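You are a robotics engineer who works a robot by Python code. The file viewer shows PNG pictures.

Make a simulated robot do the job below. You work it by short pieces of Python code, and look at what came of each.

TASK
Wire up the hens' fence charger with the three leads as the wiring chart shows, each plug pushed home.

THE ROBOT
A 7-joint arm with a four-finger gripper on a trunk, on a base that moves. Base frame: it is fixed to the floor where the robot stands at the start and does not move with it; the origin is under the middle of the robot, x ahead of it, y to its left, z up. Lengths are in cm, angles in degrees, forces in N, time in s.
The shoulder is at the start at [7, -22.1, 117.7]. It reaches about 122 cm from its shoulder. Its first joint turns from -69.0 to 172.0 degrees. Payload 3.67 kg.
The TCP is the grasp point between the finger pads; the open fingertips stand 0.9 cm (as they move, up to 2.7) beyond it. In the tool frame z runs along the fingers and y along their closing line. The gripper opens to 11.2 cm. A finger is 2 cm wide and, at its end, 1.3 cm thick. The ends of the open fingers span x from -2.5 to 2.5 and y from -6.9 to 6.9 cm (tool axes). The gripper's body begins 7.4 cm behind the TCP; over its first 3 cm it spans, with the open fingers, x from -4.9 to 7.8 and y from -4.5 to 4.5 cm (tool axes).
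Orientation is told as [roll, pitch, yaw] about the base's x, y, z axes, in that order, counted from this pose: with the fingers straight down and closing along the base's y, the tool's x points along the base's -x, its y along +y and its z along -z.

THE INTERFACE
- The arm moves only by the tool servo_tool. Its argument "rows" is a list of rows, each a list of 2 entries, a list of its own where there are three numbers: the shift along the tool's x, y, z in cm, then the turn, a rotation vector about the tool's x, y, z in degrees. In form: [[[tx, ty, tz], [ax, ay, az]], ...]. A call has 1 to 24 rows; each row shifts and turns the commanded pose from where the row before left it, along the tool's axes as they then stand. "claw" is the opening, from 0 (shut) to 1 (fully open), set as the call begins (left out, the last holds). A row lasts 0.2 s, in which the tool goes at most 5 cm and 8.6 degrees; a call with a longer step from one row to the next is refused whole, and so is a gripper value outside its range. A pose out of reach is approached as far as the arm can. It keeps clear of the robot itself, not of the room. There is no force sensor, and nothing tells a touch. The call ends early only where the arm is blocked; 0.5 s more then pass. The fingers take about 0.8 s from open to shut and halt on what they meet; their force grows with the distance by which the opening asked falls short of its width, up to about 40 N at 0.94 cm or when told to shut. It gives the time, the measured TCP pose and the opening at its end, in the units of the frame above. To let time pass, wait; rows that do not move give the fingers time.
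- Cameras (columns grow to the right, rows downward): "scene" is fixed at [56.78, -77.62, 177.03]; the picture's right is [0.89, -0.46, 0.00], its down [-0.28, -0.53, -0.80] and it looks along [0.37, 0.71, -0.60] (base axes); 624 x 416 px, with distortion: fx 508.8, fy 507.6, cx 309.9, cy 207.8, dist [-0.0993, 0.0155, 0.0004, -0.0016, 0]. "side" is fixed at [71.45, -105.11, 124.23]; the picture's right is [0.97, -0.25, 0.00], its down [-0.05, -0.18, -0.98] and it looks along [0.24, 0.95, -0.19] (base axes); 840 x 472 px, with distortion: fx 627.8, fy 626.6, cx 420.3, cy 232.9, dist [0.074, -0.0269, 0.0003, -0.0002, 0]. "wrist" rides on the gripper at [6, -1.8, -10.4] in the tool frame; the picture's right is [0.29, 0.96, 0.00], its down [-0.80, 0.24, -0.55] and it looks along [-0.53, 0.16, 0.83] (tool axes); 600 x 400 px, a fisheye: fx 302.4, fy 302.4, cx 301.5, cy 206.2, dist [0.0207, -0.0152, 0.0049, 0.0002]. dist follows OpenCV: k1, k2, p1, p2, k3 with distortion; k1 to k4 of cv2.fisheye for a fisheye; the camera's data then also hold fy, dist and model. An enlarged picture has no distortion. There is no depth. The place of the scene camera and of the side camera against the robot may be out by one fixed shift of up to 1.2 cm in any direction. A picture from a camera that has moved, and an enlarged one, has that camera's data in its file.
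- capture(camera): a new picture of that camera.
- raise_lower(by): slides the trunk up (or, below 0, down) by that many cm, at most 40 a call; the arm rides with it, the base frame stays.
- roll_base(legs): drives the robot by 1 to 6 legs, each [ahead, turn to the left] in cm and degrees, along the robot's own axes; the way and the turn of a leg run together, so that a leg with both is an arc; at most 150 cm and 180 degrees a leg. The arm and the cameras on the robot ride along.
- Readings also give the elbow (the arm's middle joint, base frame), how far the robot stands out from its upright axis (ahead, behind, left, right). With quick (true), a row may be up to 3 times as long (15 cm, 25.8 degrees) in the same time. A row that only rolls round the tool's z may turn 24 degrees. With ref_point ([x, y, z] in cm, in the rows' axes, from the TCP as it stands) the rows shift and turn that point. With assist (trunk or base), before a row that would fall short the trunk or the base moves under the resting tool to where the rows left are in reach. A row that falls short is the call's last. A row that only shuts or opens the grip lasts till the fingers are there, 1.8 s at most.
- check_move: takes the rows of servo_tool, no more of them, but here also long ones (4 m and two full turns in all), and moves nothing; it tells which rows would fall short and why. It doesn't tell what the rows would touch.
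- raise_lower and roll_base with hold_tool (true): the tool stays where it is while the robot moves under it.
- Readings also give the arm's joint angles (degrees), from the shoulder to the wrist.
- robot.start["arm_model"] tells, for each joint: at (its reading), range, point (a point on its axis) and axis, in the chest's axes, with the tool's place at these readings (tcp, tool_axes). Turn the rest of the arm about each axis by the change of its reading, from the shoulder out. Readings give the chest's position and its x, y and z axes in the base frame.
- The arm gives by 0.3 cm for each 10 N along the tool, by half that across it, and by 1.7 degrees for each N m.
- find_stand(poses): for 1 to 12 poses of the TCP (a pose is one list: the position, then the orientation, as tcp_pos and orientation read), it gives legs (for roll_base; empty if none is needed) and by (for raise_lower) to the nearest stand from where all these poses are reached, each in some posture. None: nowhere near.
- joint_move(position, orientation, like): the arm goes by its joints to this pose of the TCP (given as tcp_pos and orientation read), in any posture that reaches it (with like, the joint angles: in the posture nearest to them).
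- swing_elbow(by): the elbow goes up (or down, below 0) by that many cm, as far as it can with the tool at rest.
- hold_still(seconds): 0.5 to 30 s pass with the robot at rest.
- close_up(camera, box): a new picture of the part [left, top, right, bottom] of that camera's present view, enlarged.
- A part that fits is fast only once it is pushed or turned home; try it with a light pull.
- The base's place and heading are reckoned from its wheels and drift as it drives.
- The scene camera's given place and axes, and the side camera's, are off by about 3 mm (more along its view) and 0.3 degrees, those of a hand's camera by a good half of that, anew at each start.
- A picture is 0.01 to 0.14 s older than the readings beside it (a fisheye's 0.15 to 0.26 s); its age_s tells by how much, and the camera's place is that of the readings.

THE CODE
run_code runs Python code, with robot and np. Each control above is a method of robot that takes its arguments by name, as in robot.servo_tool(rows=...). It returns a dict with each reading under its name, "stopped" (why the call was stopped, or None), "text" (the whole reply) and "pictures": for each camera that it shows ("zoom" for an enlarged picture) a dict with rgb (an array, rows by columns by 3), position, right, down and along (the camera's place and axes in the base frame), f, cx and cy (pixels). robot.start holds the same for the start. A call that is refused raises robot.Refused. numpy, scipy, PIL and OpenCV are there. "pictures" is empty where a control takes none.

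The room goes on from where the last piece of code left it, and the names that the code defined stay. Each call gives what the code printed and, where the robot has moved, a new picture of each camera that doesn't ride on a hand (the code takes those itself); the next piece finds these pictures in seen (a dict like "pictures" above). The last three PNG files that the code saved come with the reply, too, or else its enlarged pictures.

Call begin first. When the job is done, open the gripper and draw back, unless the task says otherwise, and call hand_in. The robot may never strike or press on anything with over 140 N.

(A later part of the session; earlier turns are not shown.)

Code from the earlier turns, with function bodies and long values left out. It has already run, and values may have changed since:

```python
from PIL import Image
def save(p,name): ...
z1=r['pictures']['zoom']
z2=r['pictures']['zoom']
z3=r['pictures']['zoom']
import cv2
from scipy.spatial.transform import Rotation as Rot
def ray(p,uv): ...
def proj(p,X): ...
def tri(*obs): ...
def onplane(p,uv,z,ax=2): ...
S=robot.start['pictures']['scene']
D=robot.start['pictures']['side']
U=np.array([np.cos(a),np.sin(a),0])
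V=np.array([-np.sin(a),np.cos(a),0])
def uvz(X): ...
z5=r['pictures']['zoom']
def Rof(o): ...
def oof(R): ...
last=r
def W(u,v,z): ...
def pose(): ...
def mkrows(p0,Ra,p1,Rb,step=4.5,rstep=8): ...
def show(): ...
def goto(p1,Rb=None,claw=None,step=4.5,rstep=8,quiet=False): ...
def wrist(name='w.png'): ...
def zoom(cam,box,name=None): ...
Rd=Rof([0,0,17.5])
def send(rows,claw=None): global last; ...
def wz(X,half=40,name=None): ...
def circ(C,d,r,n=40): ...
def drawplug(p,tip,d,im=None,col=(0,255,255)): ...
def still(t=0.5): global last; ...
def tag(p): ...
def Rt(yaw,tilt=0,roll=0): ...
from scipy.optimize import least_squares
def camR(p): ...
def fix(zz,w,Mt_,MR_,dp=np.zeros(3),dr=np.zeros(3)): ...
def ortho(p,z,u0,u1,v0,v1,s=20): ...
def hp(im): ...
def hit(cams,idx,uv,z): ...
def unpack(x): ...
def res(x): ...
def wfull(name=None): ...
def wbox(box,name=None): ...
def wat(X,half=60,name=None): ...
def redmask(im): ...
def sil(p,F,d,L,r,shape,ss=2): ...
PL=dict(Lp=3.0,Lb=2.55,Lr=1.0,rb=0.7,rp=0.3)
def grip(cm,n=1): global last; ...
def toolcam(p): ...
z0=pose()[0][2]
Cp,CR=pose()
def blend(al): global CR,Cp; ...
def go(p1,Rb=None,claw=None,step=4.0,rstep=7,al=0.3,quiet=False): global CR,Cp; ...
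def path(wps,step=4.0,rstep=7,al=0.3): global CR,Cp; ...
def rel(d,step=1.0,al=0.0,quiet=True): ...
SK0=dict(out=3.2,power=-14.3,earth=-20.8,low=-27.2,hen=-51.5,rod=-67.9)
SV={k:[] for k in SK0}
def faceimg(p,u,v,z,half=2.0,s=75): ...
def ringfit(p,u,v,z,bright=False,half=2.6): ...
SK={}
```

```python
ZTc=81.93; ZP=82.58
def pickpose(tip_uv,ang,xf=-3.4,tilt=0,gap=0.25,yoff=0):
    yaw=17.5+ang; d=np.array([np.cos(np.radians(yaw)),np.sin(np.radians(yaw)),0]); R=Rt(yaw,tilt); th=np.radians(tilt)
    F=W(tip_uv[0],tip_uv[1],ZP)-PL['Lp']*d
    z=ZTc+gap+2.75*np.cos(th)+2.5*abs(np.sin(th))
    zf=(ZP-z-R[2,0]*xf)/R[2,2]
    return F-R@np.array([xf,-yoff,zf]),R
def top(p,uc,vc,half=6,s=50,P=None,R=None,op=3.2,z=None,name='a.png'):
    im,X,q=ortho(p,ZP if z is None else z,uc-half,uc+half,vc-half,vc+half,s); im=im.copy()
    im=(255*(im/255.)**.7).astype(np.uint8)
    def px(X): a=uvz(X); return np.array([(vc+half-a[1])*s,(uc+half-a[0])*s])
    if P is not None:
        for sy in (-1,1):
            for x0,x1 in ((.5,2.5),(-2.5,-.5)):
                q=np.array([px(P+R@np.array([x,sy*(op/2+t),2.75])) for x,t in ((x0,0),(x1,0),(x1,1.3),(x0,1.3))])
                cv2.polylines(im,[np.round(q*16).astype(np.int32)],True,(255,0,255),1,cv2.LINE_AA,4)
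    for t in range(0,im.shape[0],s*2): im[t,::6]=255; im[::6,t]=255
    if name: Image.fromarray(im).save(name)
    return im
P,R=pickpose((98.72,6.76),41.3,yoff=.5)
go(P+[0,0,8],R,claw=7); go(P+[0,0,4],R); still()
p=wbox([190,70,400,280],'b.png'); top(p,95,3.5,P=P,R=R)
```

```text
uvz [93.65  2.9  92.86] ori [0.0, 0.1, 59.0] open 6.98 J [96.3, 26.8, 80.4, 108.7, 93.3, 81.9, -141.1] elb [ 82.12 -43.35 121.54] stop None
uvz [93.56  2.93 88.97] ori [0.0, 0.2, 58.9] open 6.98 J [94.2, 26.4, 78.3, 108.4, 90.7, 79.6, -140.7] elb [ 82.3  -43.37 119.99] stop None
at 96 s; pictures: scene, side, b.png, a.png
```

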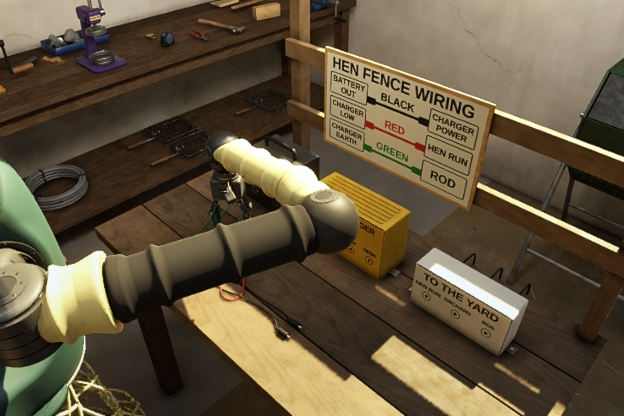

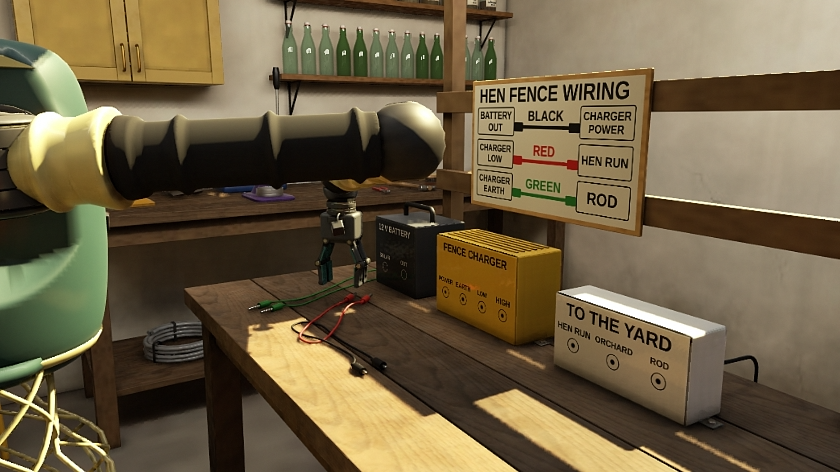

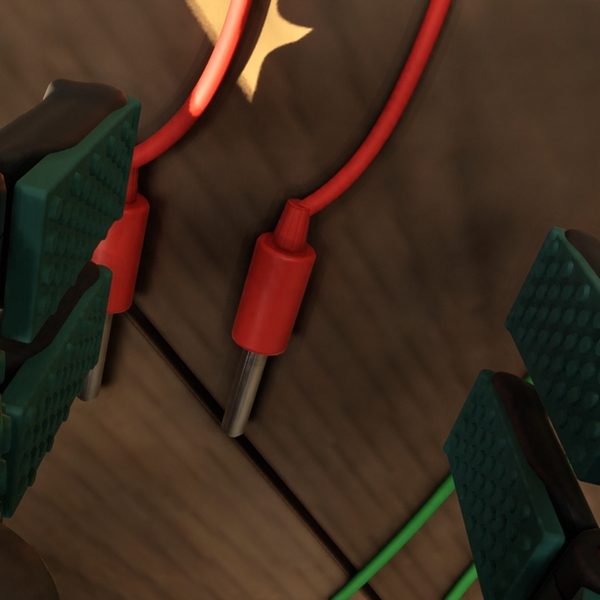

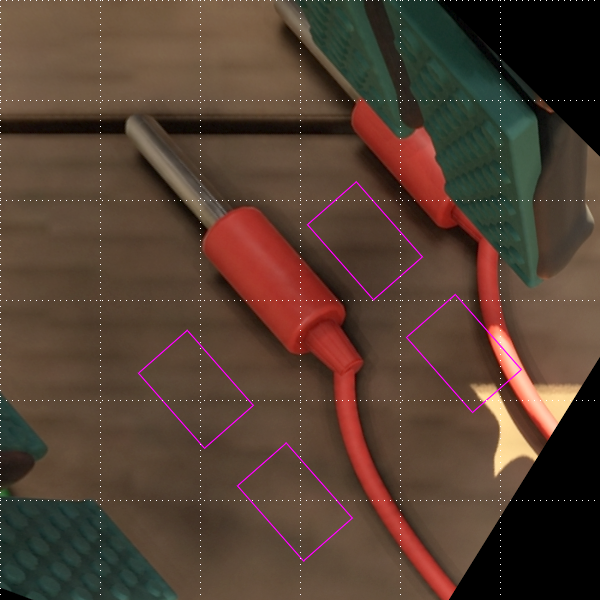

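```python
P,R=pickpose((98.72,6.78),41.3,yoff=.45,gap=.3)
go(P+[0,0,2],R,claw=2.8,step=1); go(P,R,step=.7,al=0); still()
wbox([210,100,390,280],'a.png')
P2,_=pickpose((98.72,6.78),41.3,yoff=0,gap=.25)
go(P2,R,claw=2.0,step=.15,al=0)
grip(0,2); still(); show()
pg=toolcam(wbox([200,120,380,300],'b.png'))
```

```text
uvz [93.73  2.94 86.94] ori [0.1, 0.2, 58.9] open 2.8 J [93.2, 26.2, 77.2, 108.1, 89.3, 78.3, -140.5] elb [ 82.62 -42.5  118.75] stop None
uvz [93.58  2.9  84.89] ori [0.0, 0.1, 58.9] open 2.8 J [92.2, 26.0, 76.2, 107.7, 88.0, 77.2, -140.4] elb [ 82.68 -42.86 117.79] stop None
uvz [93.82  2.63 84.87] ori [0.1, 0.1, 58.9] open 2.01 J [92.2, 26.2, 76.1, 107.5, 88.1, 77.1, -141.0] elb [ 82.71 -42.99 118.07] stop None
uvz [93.85  2.6  84.86] ori [0.1, 0.1, 58.9] open 1.39 J [92.2, 26.3, 76.1, 107.5, 88.0, 77.1, -141.0] elb [ 82.71 -42.99 118.07] stop None
at 101 s; pictures: scene, side, a.png, b.png
```

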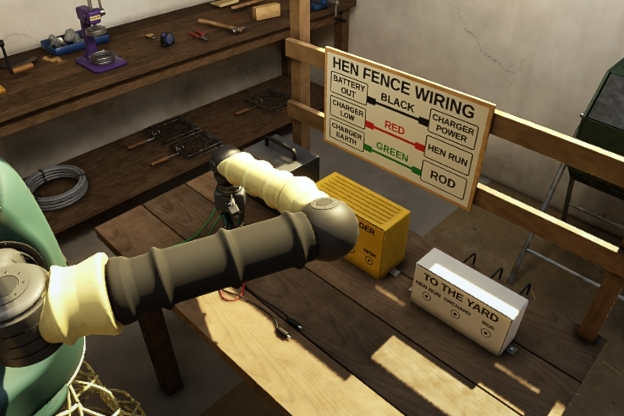

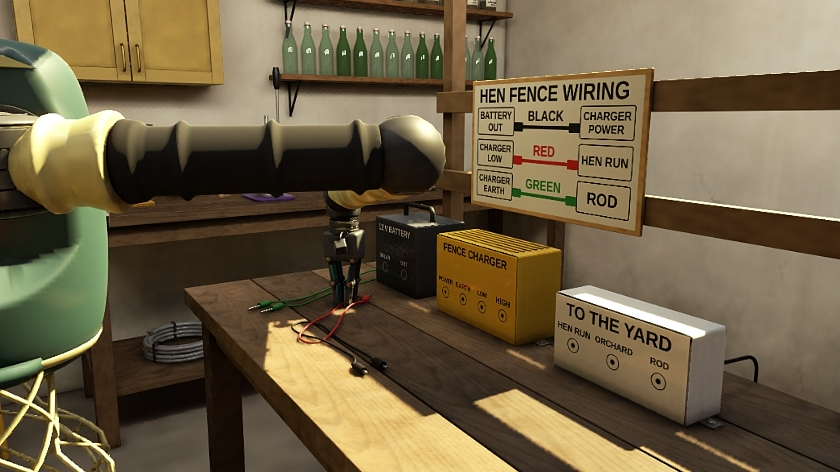

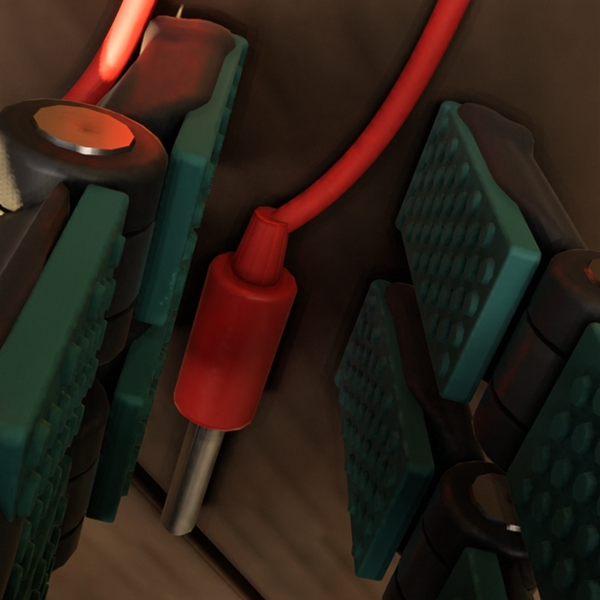

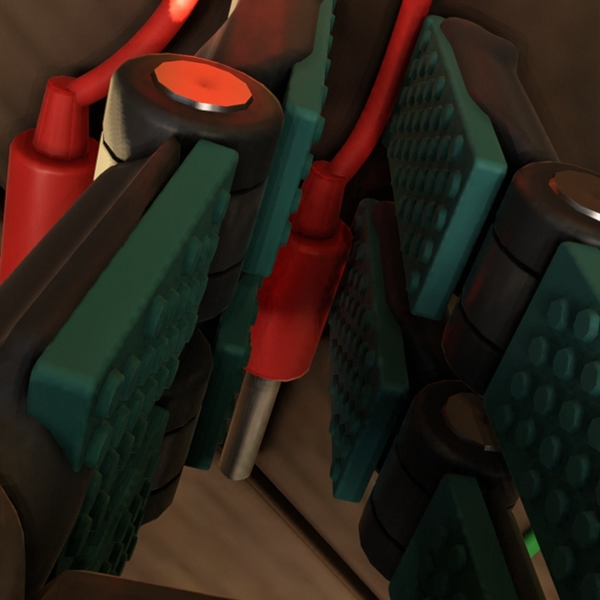

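```python
path([(Cp+[0,0,6],CR)],step=1.5)
path([(W(88,0,103),Rt(40)),(W(77,-8,108),Rt(10)),(W(74,-25,106),Rt(-10)),(W(74,-42,100),Rt(-20))],step=2.5)
still()
zoom('side',[220,220,460,420],'a.png'); zoom('scene',[160,200,360,400],'b.png'); wrist('w.png');
```

```text
uvz [93.97  2.48 90.83] ori [0.1, 0.2, 58.9] open 1.39 J [96.3, 26.9, 78.2, 108.4, 92.7, 79.8, -141.4] elb [ 81.96 -43.37 121.43] stop None
uvz [ 73.98 -41.89  99.82] ori [0.1, -0.3, -20.2] open 1.39 J [113.8, 88.8, 72.7, 136.5, 94.9, 94.0, -95.3] elb [ 38.5  -74.63 118.21] stop None
at 109 s; pictures: scene, side, a.png, b.png, w.png
```

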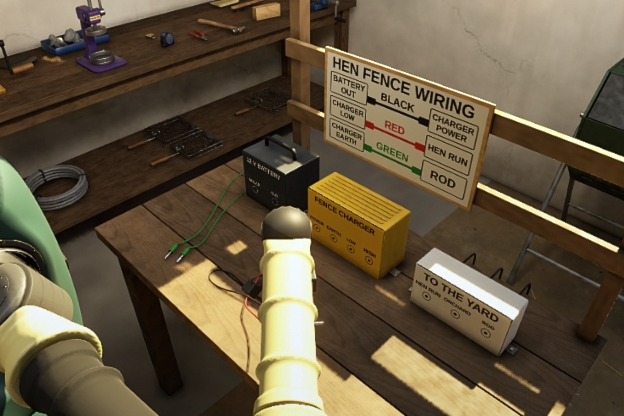

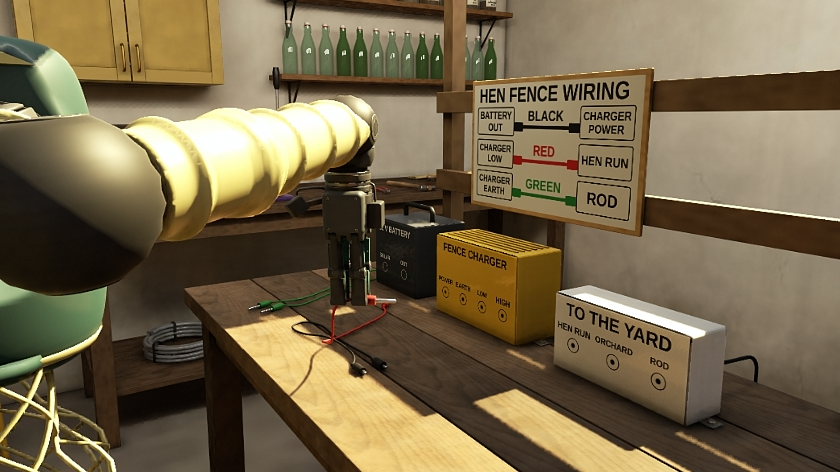

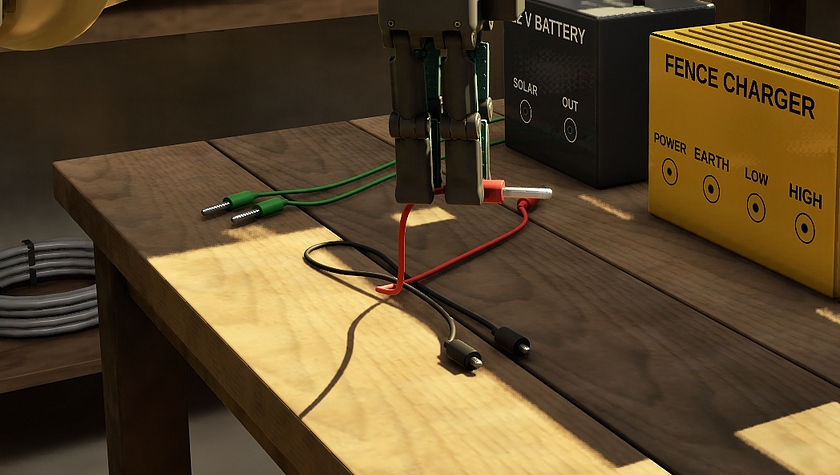

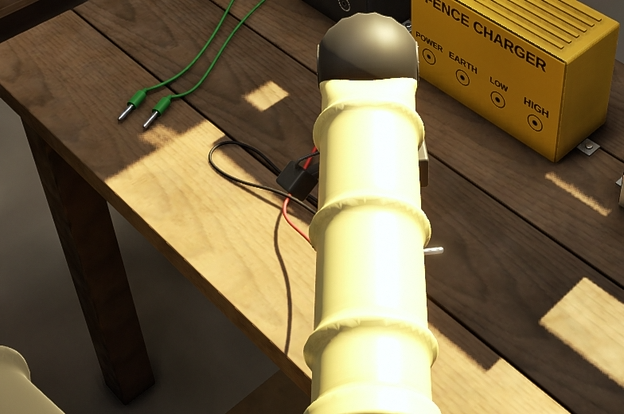

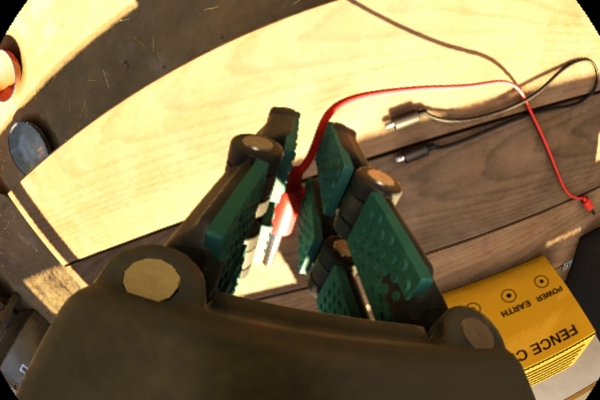

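```python
path([(W(74,-56,97),Rt(-30)),(W(75,-68,97),Rt(-40))],step=1.5)
still()
wrist('w.png'); zoom('scene',[160,200,400,416],'b.png');
```

```text
uvz [ 75.03 -68.25  96.85] ori [-0.1, 0.1, -39.9] open 1.39 J [111.3, 101.9, 74.0, 113.9, 87.9, 96.3, -110.9] elb [ 27.41 -73.96 113.96] stop None
at 114 s; pictures: scene, side, w.png, b.png
```

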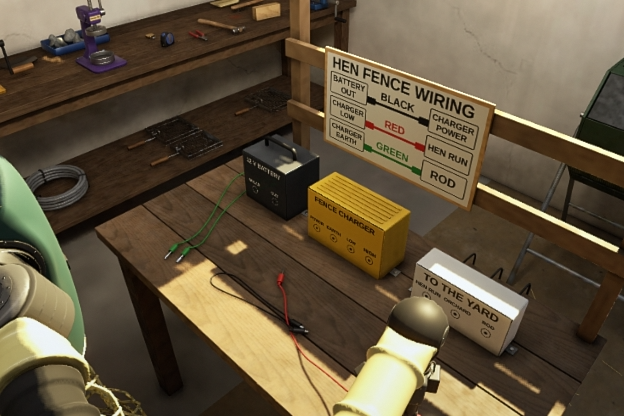

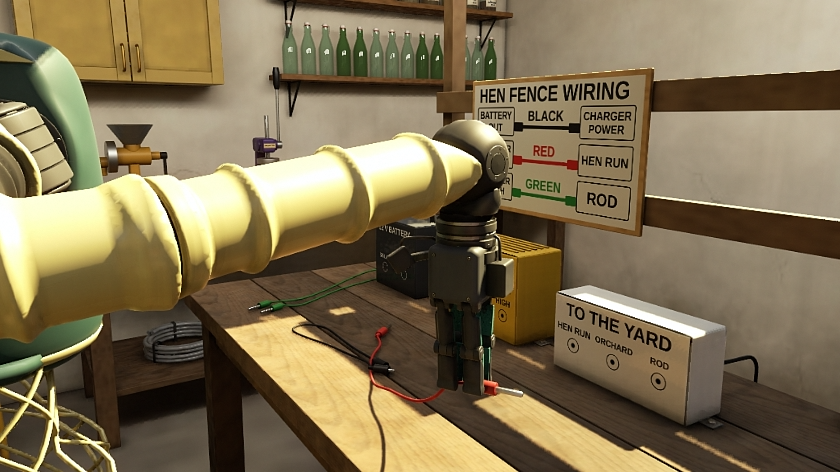

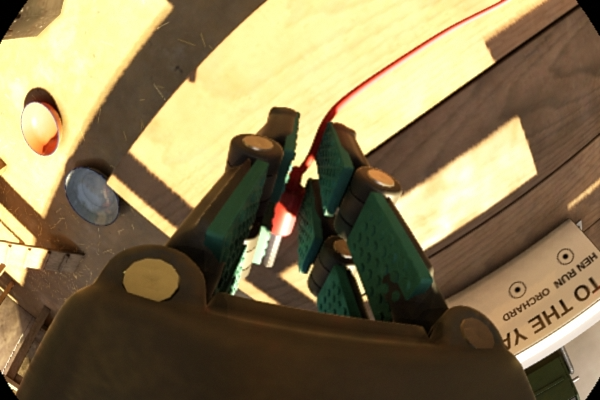

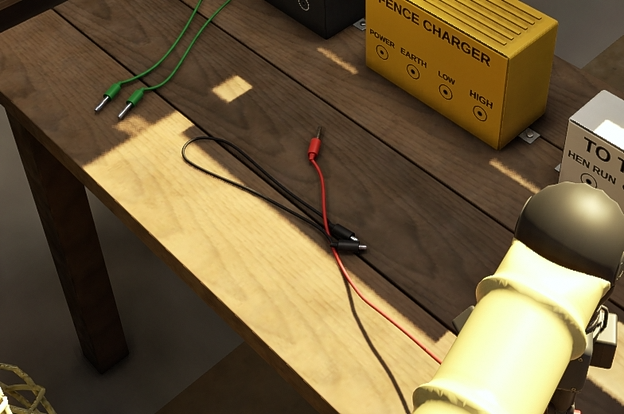

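```python
zoom('side',[335,318,425,395],'a.png'); zoom('scene',[260,290,330,350],'b.png');
```

```text
at 114 s; pictures: a.png, b.png
```

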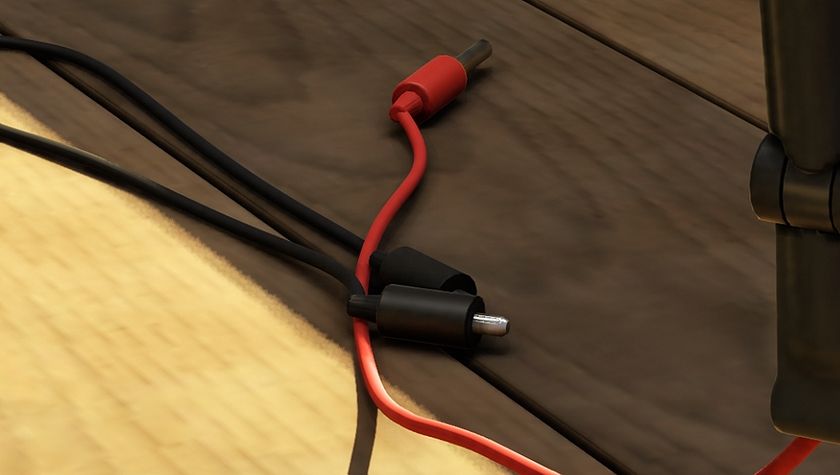

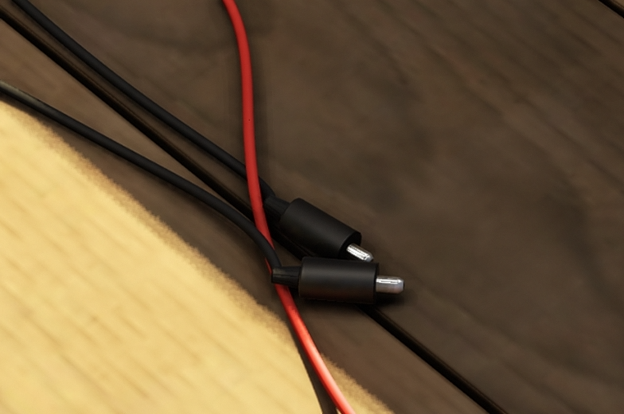

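```python
w=wfull(); print('table corner',uvz(onplane(w,(130,153),81.9)))
path([(W(75,-80,93),Rt(-50))],step=1.0)
still(); zoom('scene',[230,260,380,380],'a.png')
path([(W(76,-90,93),Rt(-55))],step=1.0)
still(); zoom('scene',[230,260,380,380],'b.png');
```

```text
table corner [ 67.07 -83.67  81.9 ]
uvz [ 74.96 -79.81  93.09] ori [0.1, 0.0, -50.1] open 1.39 J [111.1, 102.6, 71.5, 102.5, 85.0, 92.9, -112.7] elb [ 27.14 -73.81 114.26] stop None
uvz [ 75.81 -89.91  93.01] ori [0.2, -0.3, -55.0] open 1.39 J [112.5, 99.8, 71.0, 89.5, 84.5, 92.6, -118.2] elb [ 29.26 -74.11 114.78] stop None
at 122 s; pictures: scene, side, a.png, b.png
```

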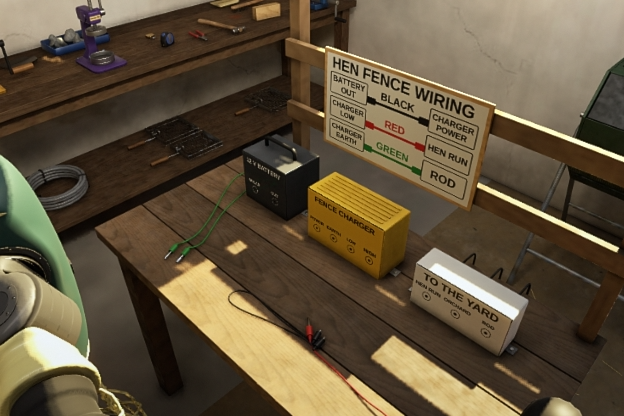

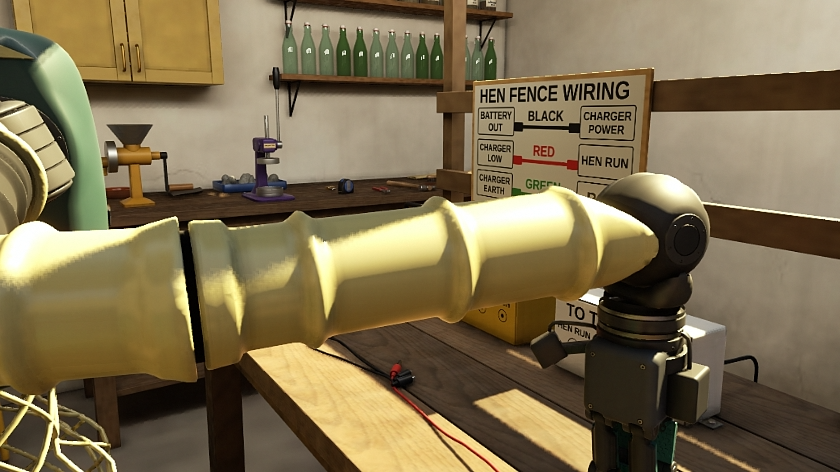

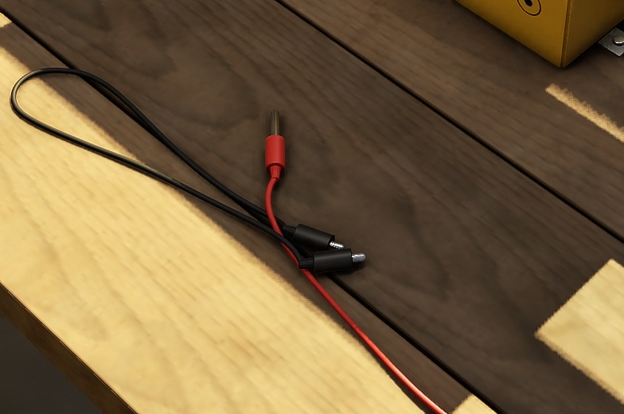

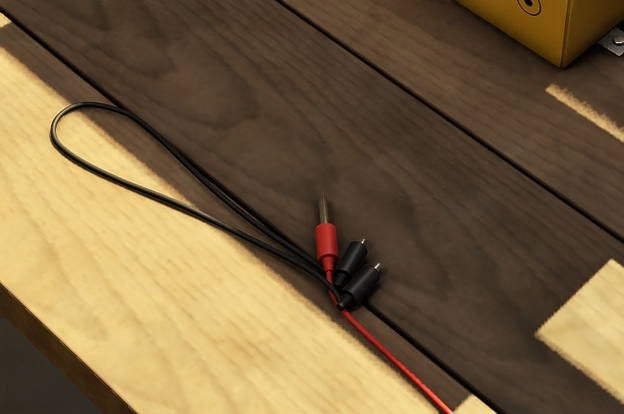

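```python
zoom('side',[365,350,435,400],'a.png'); zoom('scene',[290,310,340,365],'b.png'); print(uvz(onplane(S,(312,345),82)))
```

```text
[ 83.34 -39.59  82.  ]
at 122 s; pictures: a.png, b.png
```

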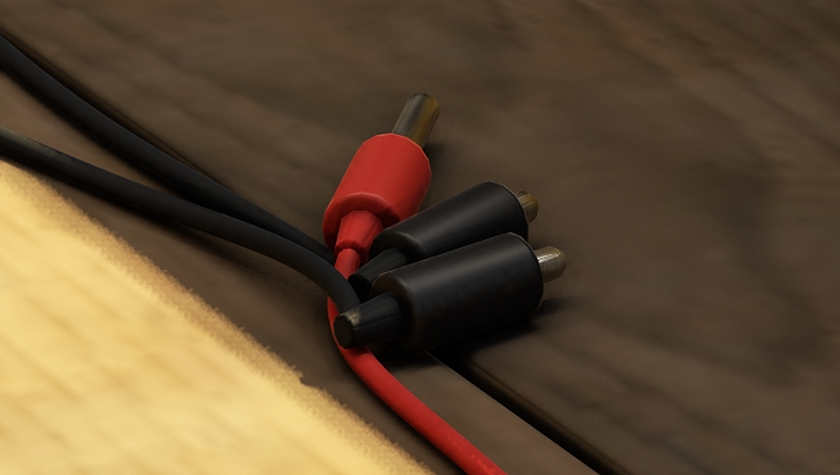

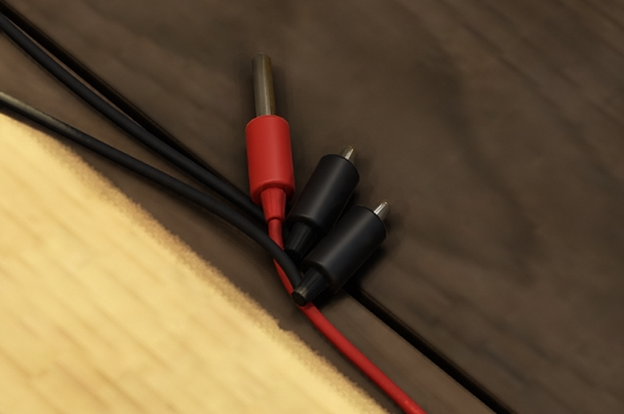

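```python
path([(W(78,-83,108),Rt(-50)),(W(81,-70,122),Rt(-40)),(W(84,-54,132),Rt(-25))],step=2.5)
still(); zoom('side',[330,290,470,410],'a.png')
path([(W(85,-48,140),Rt(-20))],step=1.0)
still(); zoom('side',[330,290,470,410],'b.png');
```

```text
STOPPED clock: 125.9
tcp_pos: [98.58, -46.58, 117.71]
orientation: [0.0, 0.2, -42.9]
opening: 1.39
joint angles: [124.2, 90.6, 81.8, 97.4, 92.9, 115.8, -113.1]
elbow: [57.43, -59.81, 119.28]
out of reach, approached as far as the arm can: row 13 (row 13: joint 6 at its end (1 is at the shoulder); short by 0.8 cm and 0.0 degrees)
joints allow a turn about the tool's z of: [280.0, -50.0]
trunk travel left (down, up): [-62.9, 21.1]
robot x, y, heading: [26.96, 8.39, 16.4]
stands out: [58.6, 28.0, 30.0, 82.5]
chest position: [27.05, 7.33, 118.34]
chest axes: [[0.9578, 0.2875, -0.0002], [-0.2875, 0.9577, 0.0084], [0.0026, -0.008, 1.0]]
uvz [ 80.01 -74.07 117.71] ori [0.0, 0.2, -42.9] open 1.39 J [124.2, 90.6, 81.8, 97.4, 92.9, 115.8, -113.1] elb [ 36.79 -74.31 119.28] stop None
STOPPED clock: 129.4
tcp_pos: [98.25, -44.99, 118.93]
orientation: [0.6, 0.2, -41.9]
opening: 1.39
joint angles: [124.6, 90.1, 82.2, 99.3, 94.3, 116.0, -111.2]
elbow: [57.75, -59.78, 120.4]
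out of reach, approached as far as the arm can: row 3 (row 3: joint 3, 6 at its end (1 is at the shoulder); short by 1.2 cm and 1.0 degrees)
joints allow a turn about the tool's z of: [280.0, -50.0]
trunk travel left (down, up): [-62.9, 21.1]
robot x, y, heading: [26.96, 8.39, 16.4]
stands out: [58.8, 28.0, 30.0, 82.2]
chest position: [27.16, 6.95, 118.85]
chest axes: [[0.9578, 0.2875, -0.0002], [-0.2875, 0.9577, 0.0111], [0.0034, -0.0106, 0.9999]]
uvz [ 80.17 -72.45 118.93] ori [0.6, 0.2, -41.9] open 1.39 J [124.6, 90.1, 82.2, 99.3, 94.3, 116.0, -111.2] elb [ 37.1  -74.38 120.4 ] stop None
at 130 s; pictures: scene, side, a.png, b.png
```

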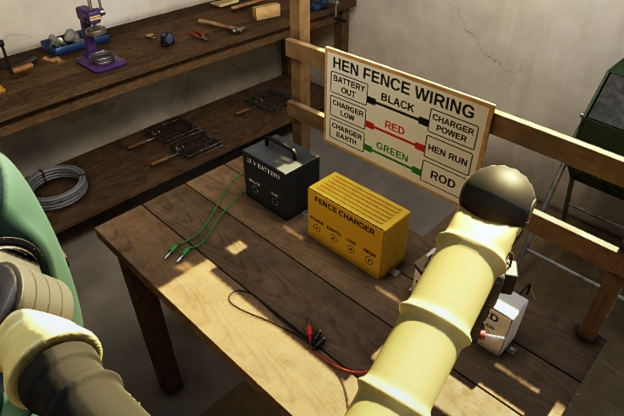

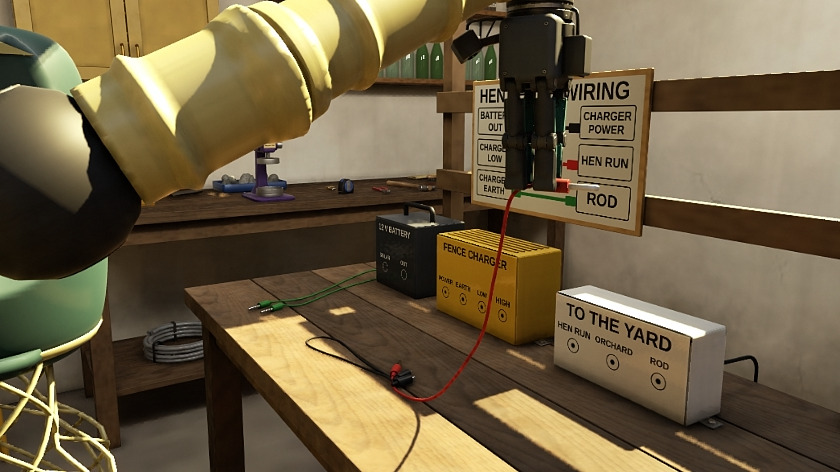

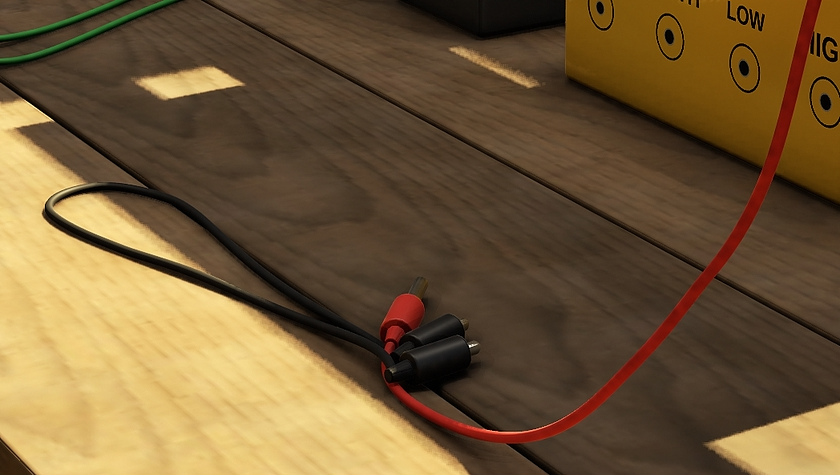

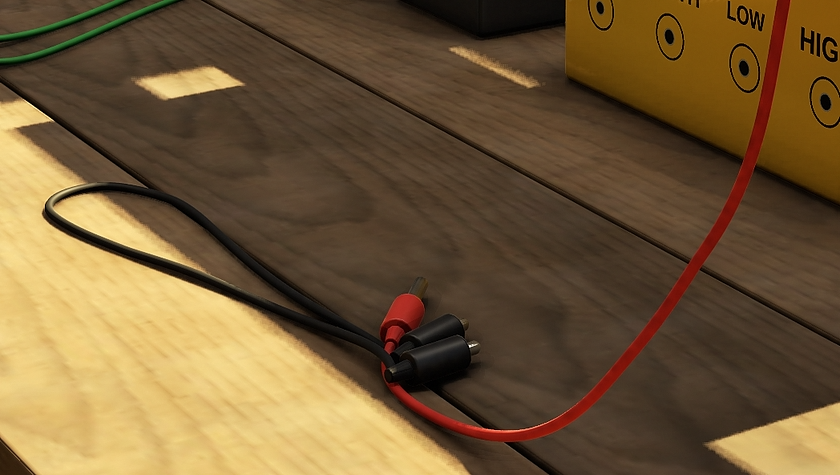

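```python
def chk(wps):
    rows=[];p,R=Cp,CR
    for p1,Rb in wps:
        rows+=mkrows(p,R,np.array(p1,float),Rb,100,90); p,R=np.array(p1,float),Rb
    t=robot.check_move(rows=rows)['text']; print(t); return 'every row is in reach' in t
wps=[(W(81,-70,121),Rt(-30,25)),(W(84,-58,133),Rt(-20,45)),(W(85,-52,139),Rt(-15,55))]
if chk(wps+[(W(86,-48,152),Rt(-15,65))]):
    path(wps,step=2.0)
    still(); zoom('side',[330,290,470,410],'a.png')
```

```text
every row is in reach
uvz [ 84.93 -51.63 139.05] ori [-0.2, -55.5, -14.7] open 1.39 J [130.2, 80.5, 93.5, 126.2, 66.4, 103.5, -116.4] elb [ 42.87 -73.23 126.61] stop None
at 135 s; pictures: scene, side, a.png
```

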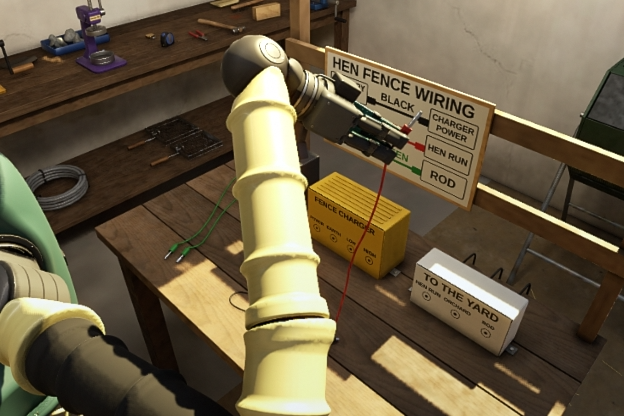

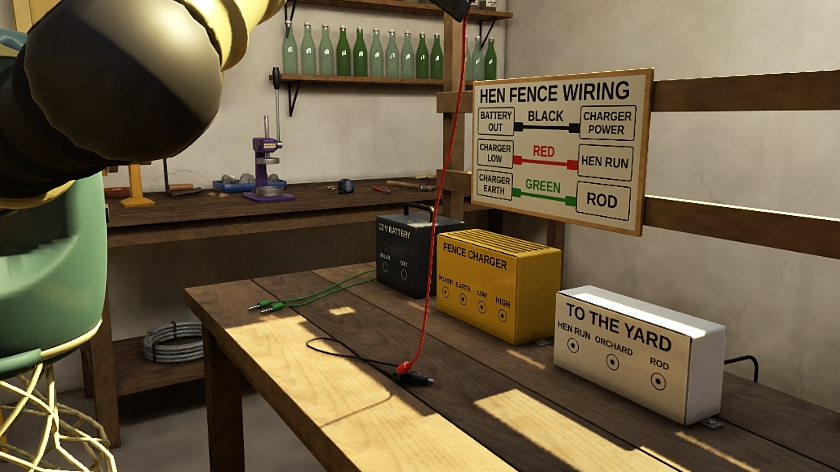

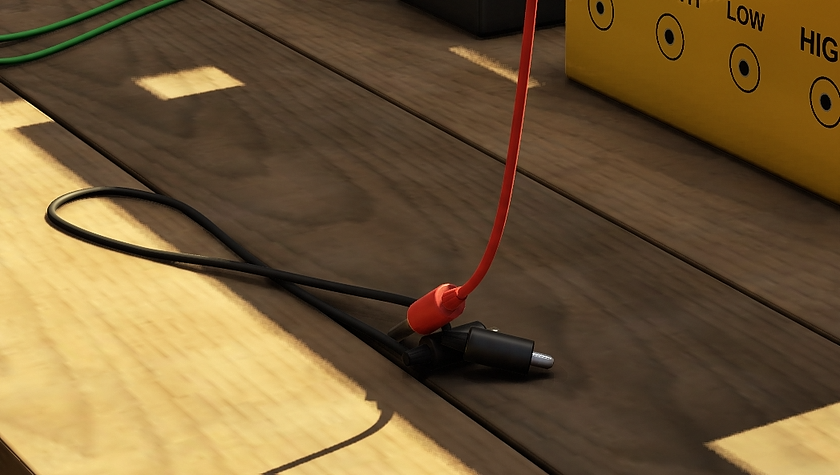

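```python
wps=[(W(85,-51,149),Rt(-15,62)),(W(86,-72,149),Rt(-25,62))]
w2_=[(W(86,-73,140),Rt(-25,55)),(W(81,-69,130),Rt(-20,42)),(W(76,-62,118),Rt(-10,25))]
if chk(wps+w2_):
    path(wps[:1],step=1.5); path(wps[1:],step=1.2); still(3)
    zoom('side',[330,100,740,460],'a.png')
```

```text
every row is in reach
uvz [ 84.96 -50.78 148.92] ori [0.0, -62.1, -14.9] open 1.39 J [136.4, 74.2, 95.0, 120.0, 64.4, 105.8, -120.2] elb [ 45.91 -71.49 130.86] stop None
uvz [ 86.15 -71.89 149.03] ori [0.2, -62.2, -25.0] open 1.39 J [136.5, 82.4, 91.9, 105.5, 54.3, 98.3, -135.1] elb [ 41.   -73.24 125.19] stop None
at 144 s; pictures: scene, side, a.png
```

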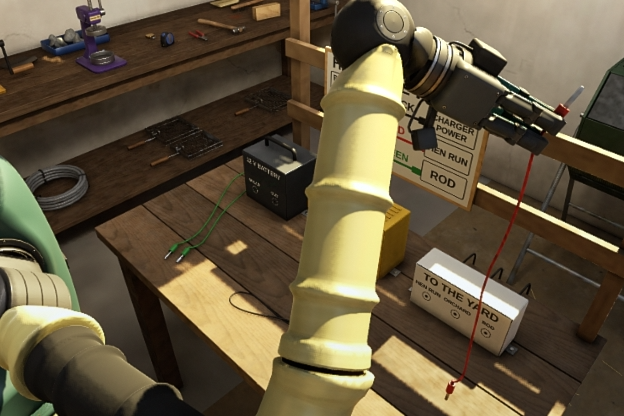

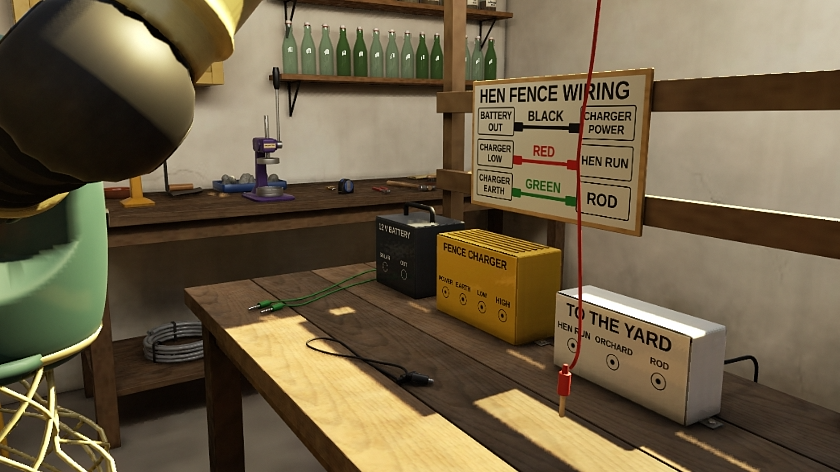

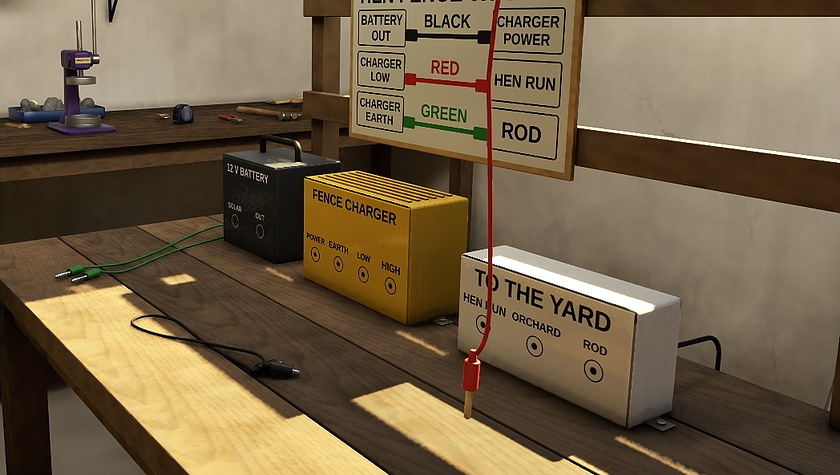

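```python
wps=[(W(87,-73,143.5),Rt(-25,57)),(W(78,-73,137),Rt(-25,50)),(W(73,-69,126),Rt(-20,38)),(W(74,-60,114),Rt(-10,22)),(W(81,-54,103),Rt(5,8)),(W(92,-52,94),Rd),(W(97,-52,90),Rd)]
if chk(wps):
    path(wps,step=1.8); still(1)
    zoom('side',[400,290,740,472],'a.png'); wrist('w.png'); 
```

```text
every row is in reach
uvz [ 97.06 -51.98  90.01] ori [0.0, 0.1, 17.6] open 1.39 J [106.8, 70.8, 63.3, 101.2, 93.3, 78.5, -152.0] elb [ 53.75 -70.55 121.61] stop None
at 160 s; pictures: scene, side, a.png, w.png
```

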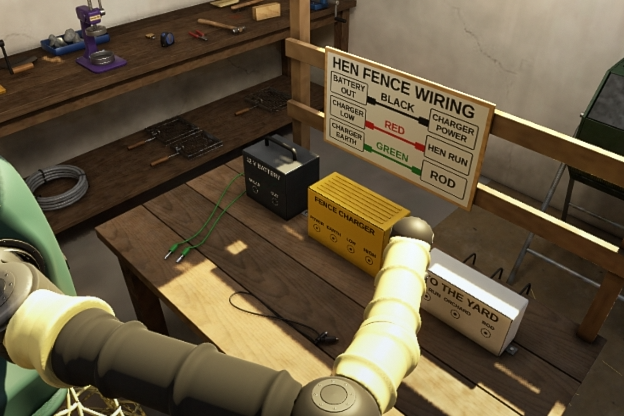

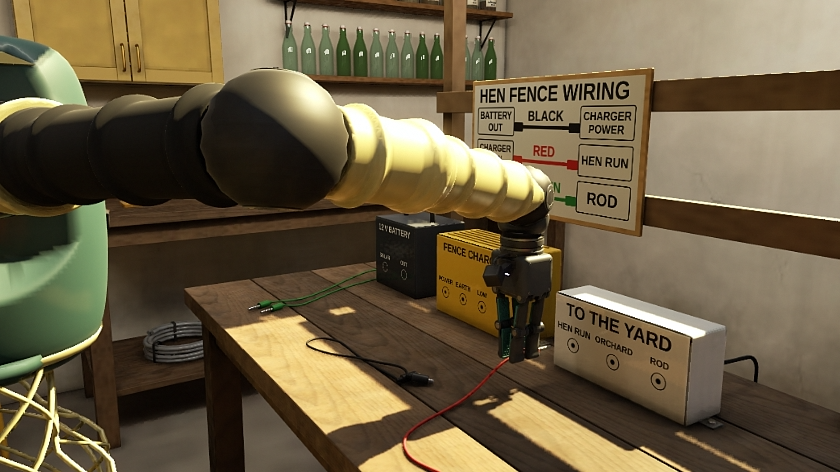

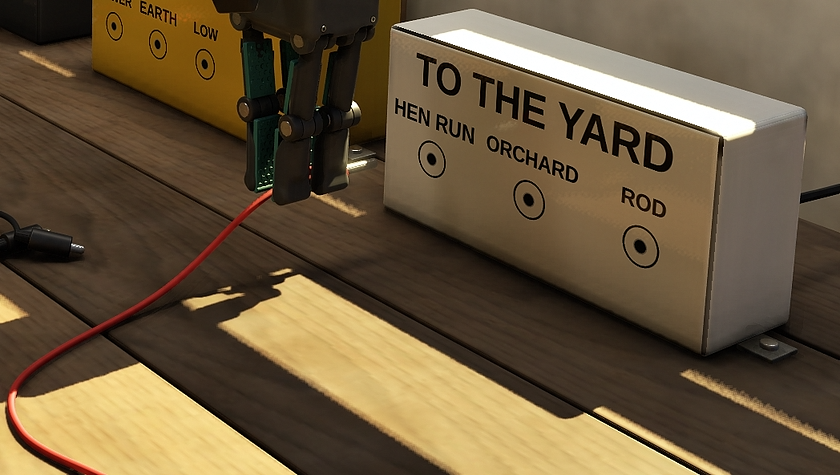

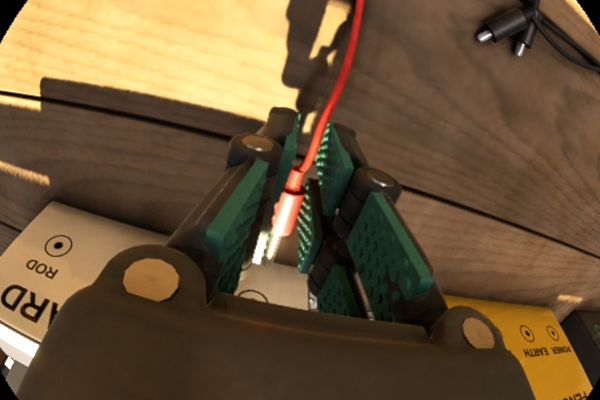

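```python
SKW={k:W(108.45+(-25-v[1])*0.004,v[1],86.9) for k,v in SK.items()}
obs=[(z3,(146,161),SKW['out']),(z3,(226,195),SKW['power']),(z3,(259,208),SKW['earth']),(z3,(294,223),SKW['low']),(z3,(467,295),SKW['hen']),(z3,(625,362),SKW['rod']),(z2,(541,147),W(98.68,6.75,82.58)),(z2,(594,152),W(101.25,3.74,82.58)),(z5,(186,213),SKW['power']),(z5,(324,270),SKW['earth']),(z5,(472,332),SKW['low'])]
def adj(p,x):
    q=dict(p); Rr=Rot.from_rotvec(x[3:],degrees=True).as_matrix(); q['position']=p['position']+x[:3]
    for k in ('right','down','along'): q[k]=Rr@p[k]
    return q
def calib(obs):
    def rs(x):
        e=[]
        for p,uv,X in obs:
            o,v=ray(adj(p,x),uv); e+=list(np.cross(X-o,v)/.08)
        return np.r_[e,x[:3]/1.5,x[3:]/[.3,.3,.8]]
    s=least_squares(rs,np.zeros(6)); print(s.x, np.linalg.norm(s.fun[:-6].reshape(-1,3),axis=1)*.08); return s.x
XS=calib(obs)
XC=calib([(z1,(385,106),SKW['out']),(z1,(471,159),SKW['power']),(z1,(504,181),SKW['earth']),(z1,(540,203),SKW['low']),(S,(426.5,296),SKW['hen']),(S,(486.5,333),SKW['rod']),(z1,(311,145),W(98.68,6.75,82.58)),(z1,(338,145),W(101.25,3.74,82.58))])
DS=adj(D,XS); SC=adj(S,XC)
def sat(X,half=40,name=None,cam='side'):
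    c=proj(DS if cam=='side' else SC,X)[0]; hh=half*(472/840 if cam=='side' else 416/624)
    return adj(zoom(cam,[c[0]-half,c[1]-hh,c[0]+half,c[1]+hh],name),XS if cam=='side' else XC)
tipT=np.array([-6.4,0,2.3]); dT=np.array([-1.,0,0])
def aim(k,dist,R,dv=0,dz=0): return SKW[k]+W(-dist,dv,dz)-R@tipT
go(aim('hen',1.5,Rd),Rd,step=1); still()
def look(k,draw=True):
    global pw,ps
    p,R=pose()
    pw=wat(p+R@(tipT-dT*1.0),55); ps=sat(p+R@(tipT-dT*1.0),35)
    for q,n in ((pw,'a.png'),(ps,'b.png')):
        im=(255*(q['rgb']/255.)**.8).astype(np.uint8)
        if draw:
            im=drawplug(q,p+R@tipT,R@dT,im)
            if k: cv2.polylines(im,[np.round(proj(q,circ(SKW[k],U,1.15))*16).astype(np.int32)],True,(255,0,255),1,cv2.LINE_AA,4)
        Image.fromarray(im).save(n)
look('hen')
```

```text
[ 0.02  0.83 -0.63  0.13 -0.03  0.02] [0.08 0.12 0.08 0.09 0.07 0.06 0.05 0.1  0.01 0.02 0.08]
[ 0.07  0.31 -1.59 -0.01  0.18  0.16] [0.13 0.16 0.02 0.06 0.04 0.03 0.19 0.09]
uvz [100.67 -52.09  89.14] ori [-0.2, 0.1, 17.5] open 1.39 J [105.4, 66.8, 63.1, 95.9, 94.5, 76.8, -153.6] elb [ 57.14 -69.31 121.84] stop None
at 161 s; pictures: scene, side, a.png, b.png
```

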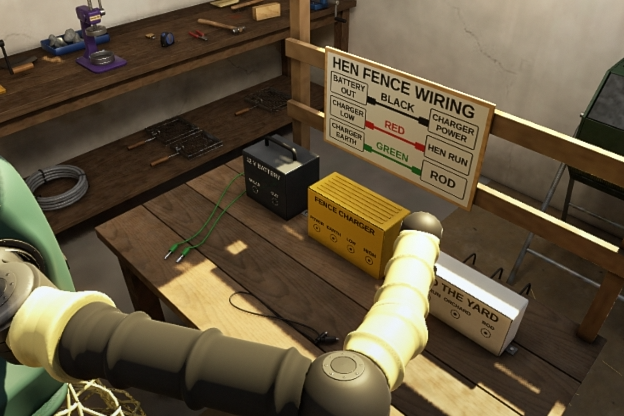

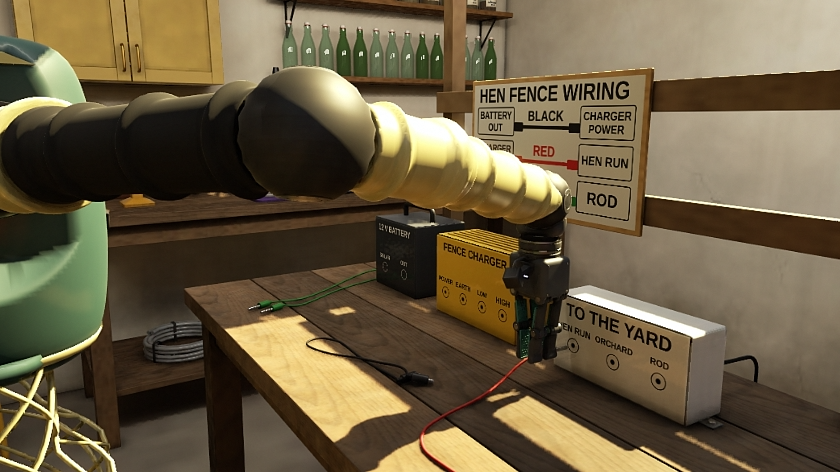

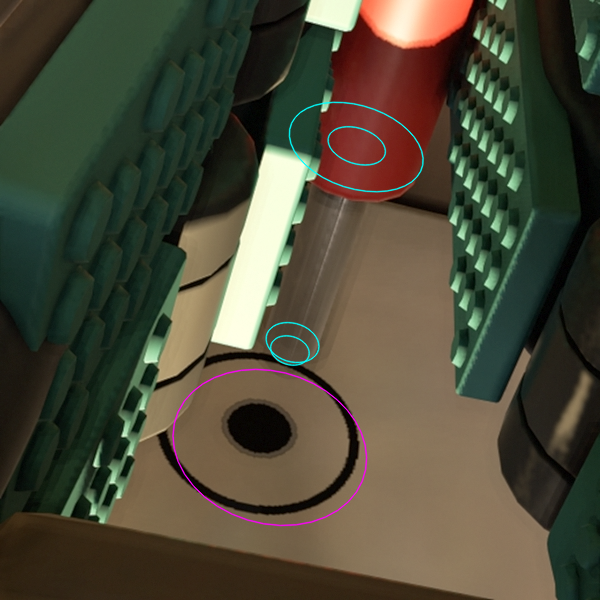

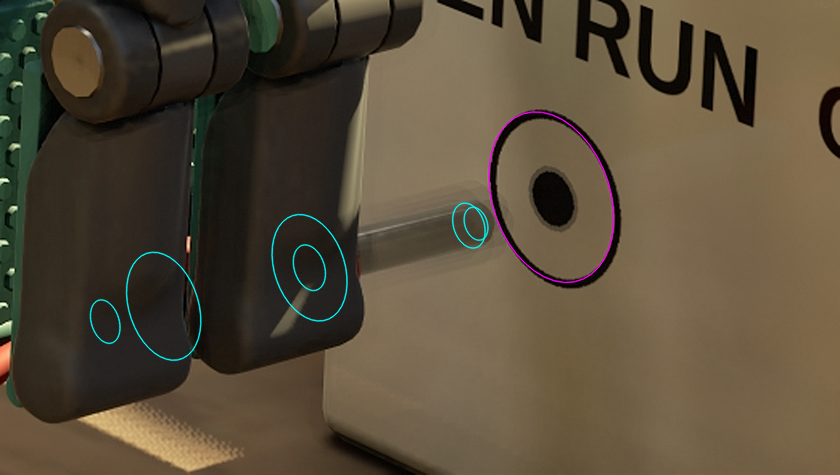

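```python
grip(0.9); still(1); show()
look('hen',False)
```

```text
uvz [100.67 -51.91  89.24] ori [-0.2, 0.0, 17.5] open 1.39 J [105.5, 66.9, 63.1, 96.0, 94.5, 76.9, -153.6] elb [ 57.14 -69.31 121.84] stop None
at 163 s; pictures: scene, side, a.png, b.png
```

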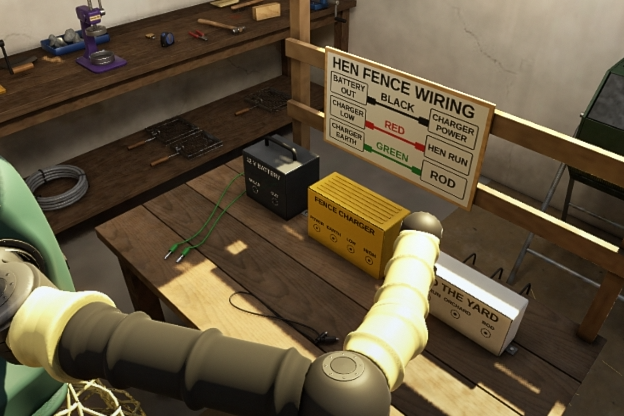

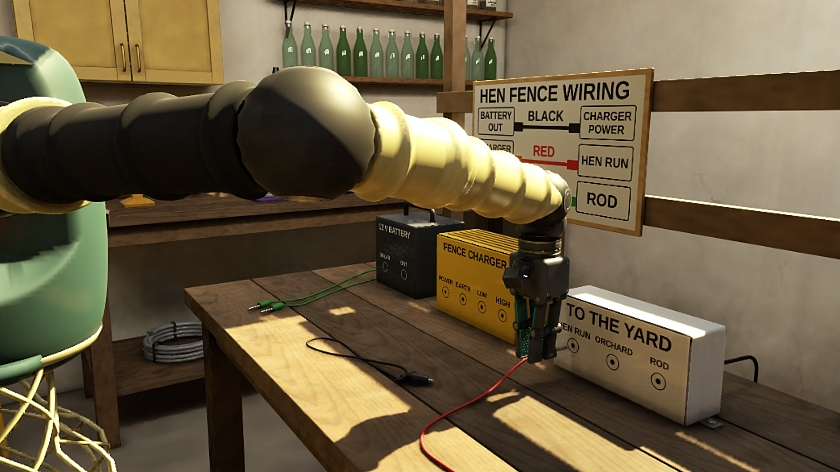

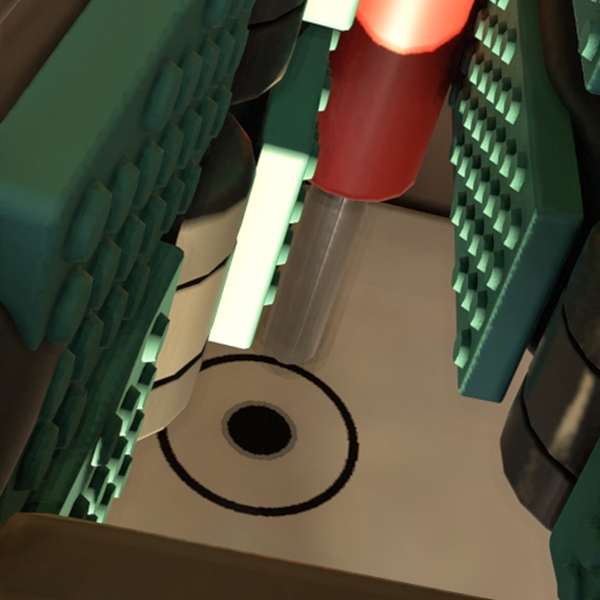

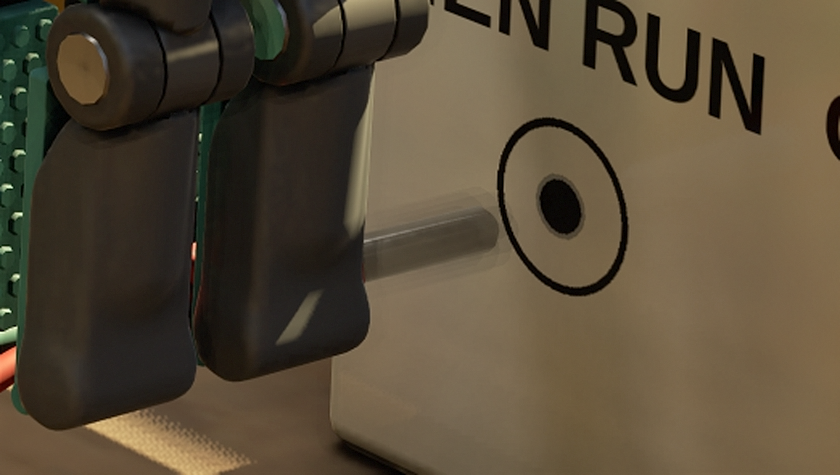

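```python
def local(q,k,uv=None):
    if uv is None:
        X,r,sc=ringfit(q,*uvz(SKW[k]),k=='out'); uv=proj(q,X)[0]; print('ring',np.round(uv,1),round(r,2))
    o,v=ray(q,uv); d=SKW[k]-o; e=d-v*(d@v); q2=dict(q); q2['position']=o+e; return q2
def relpos(k,tw,ts,sw=None,ss=None):
    a_,b_=local(pw,k,sw),local(ps,k,ss); X,e=tri((a_,tw),(b_,ts)); d=uvz(X-SKW[k]); print('tip-socket',d,e); return d
d=relpos('hen',(285,354),(492,229))
p,R=pose(); print(R.T@(tri((pw,(285,354)),(ps,(492,229)))[0]-p))
grip(0)
```

```text
ring [258.3 430.6] 1.15
ring [561.8 206.3] 1.15
tip-socket [-1.24  0.03 -0.07] [0.01, 0.01]
[-6.65 -0.02  2.45]
at 164 s; pictures: scene, side
```

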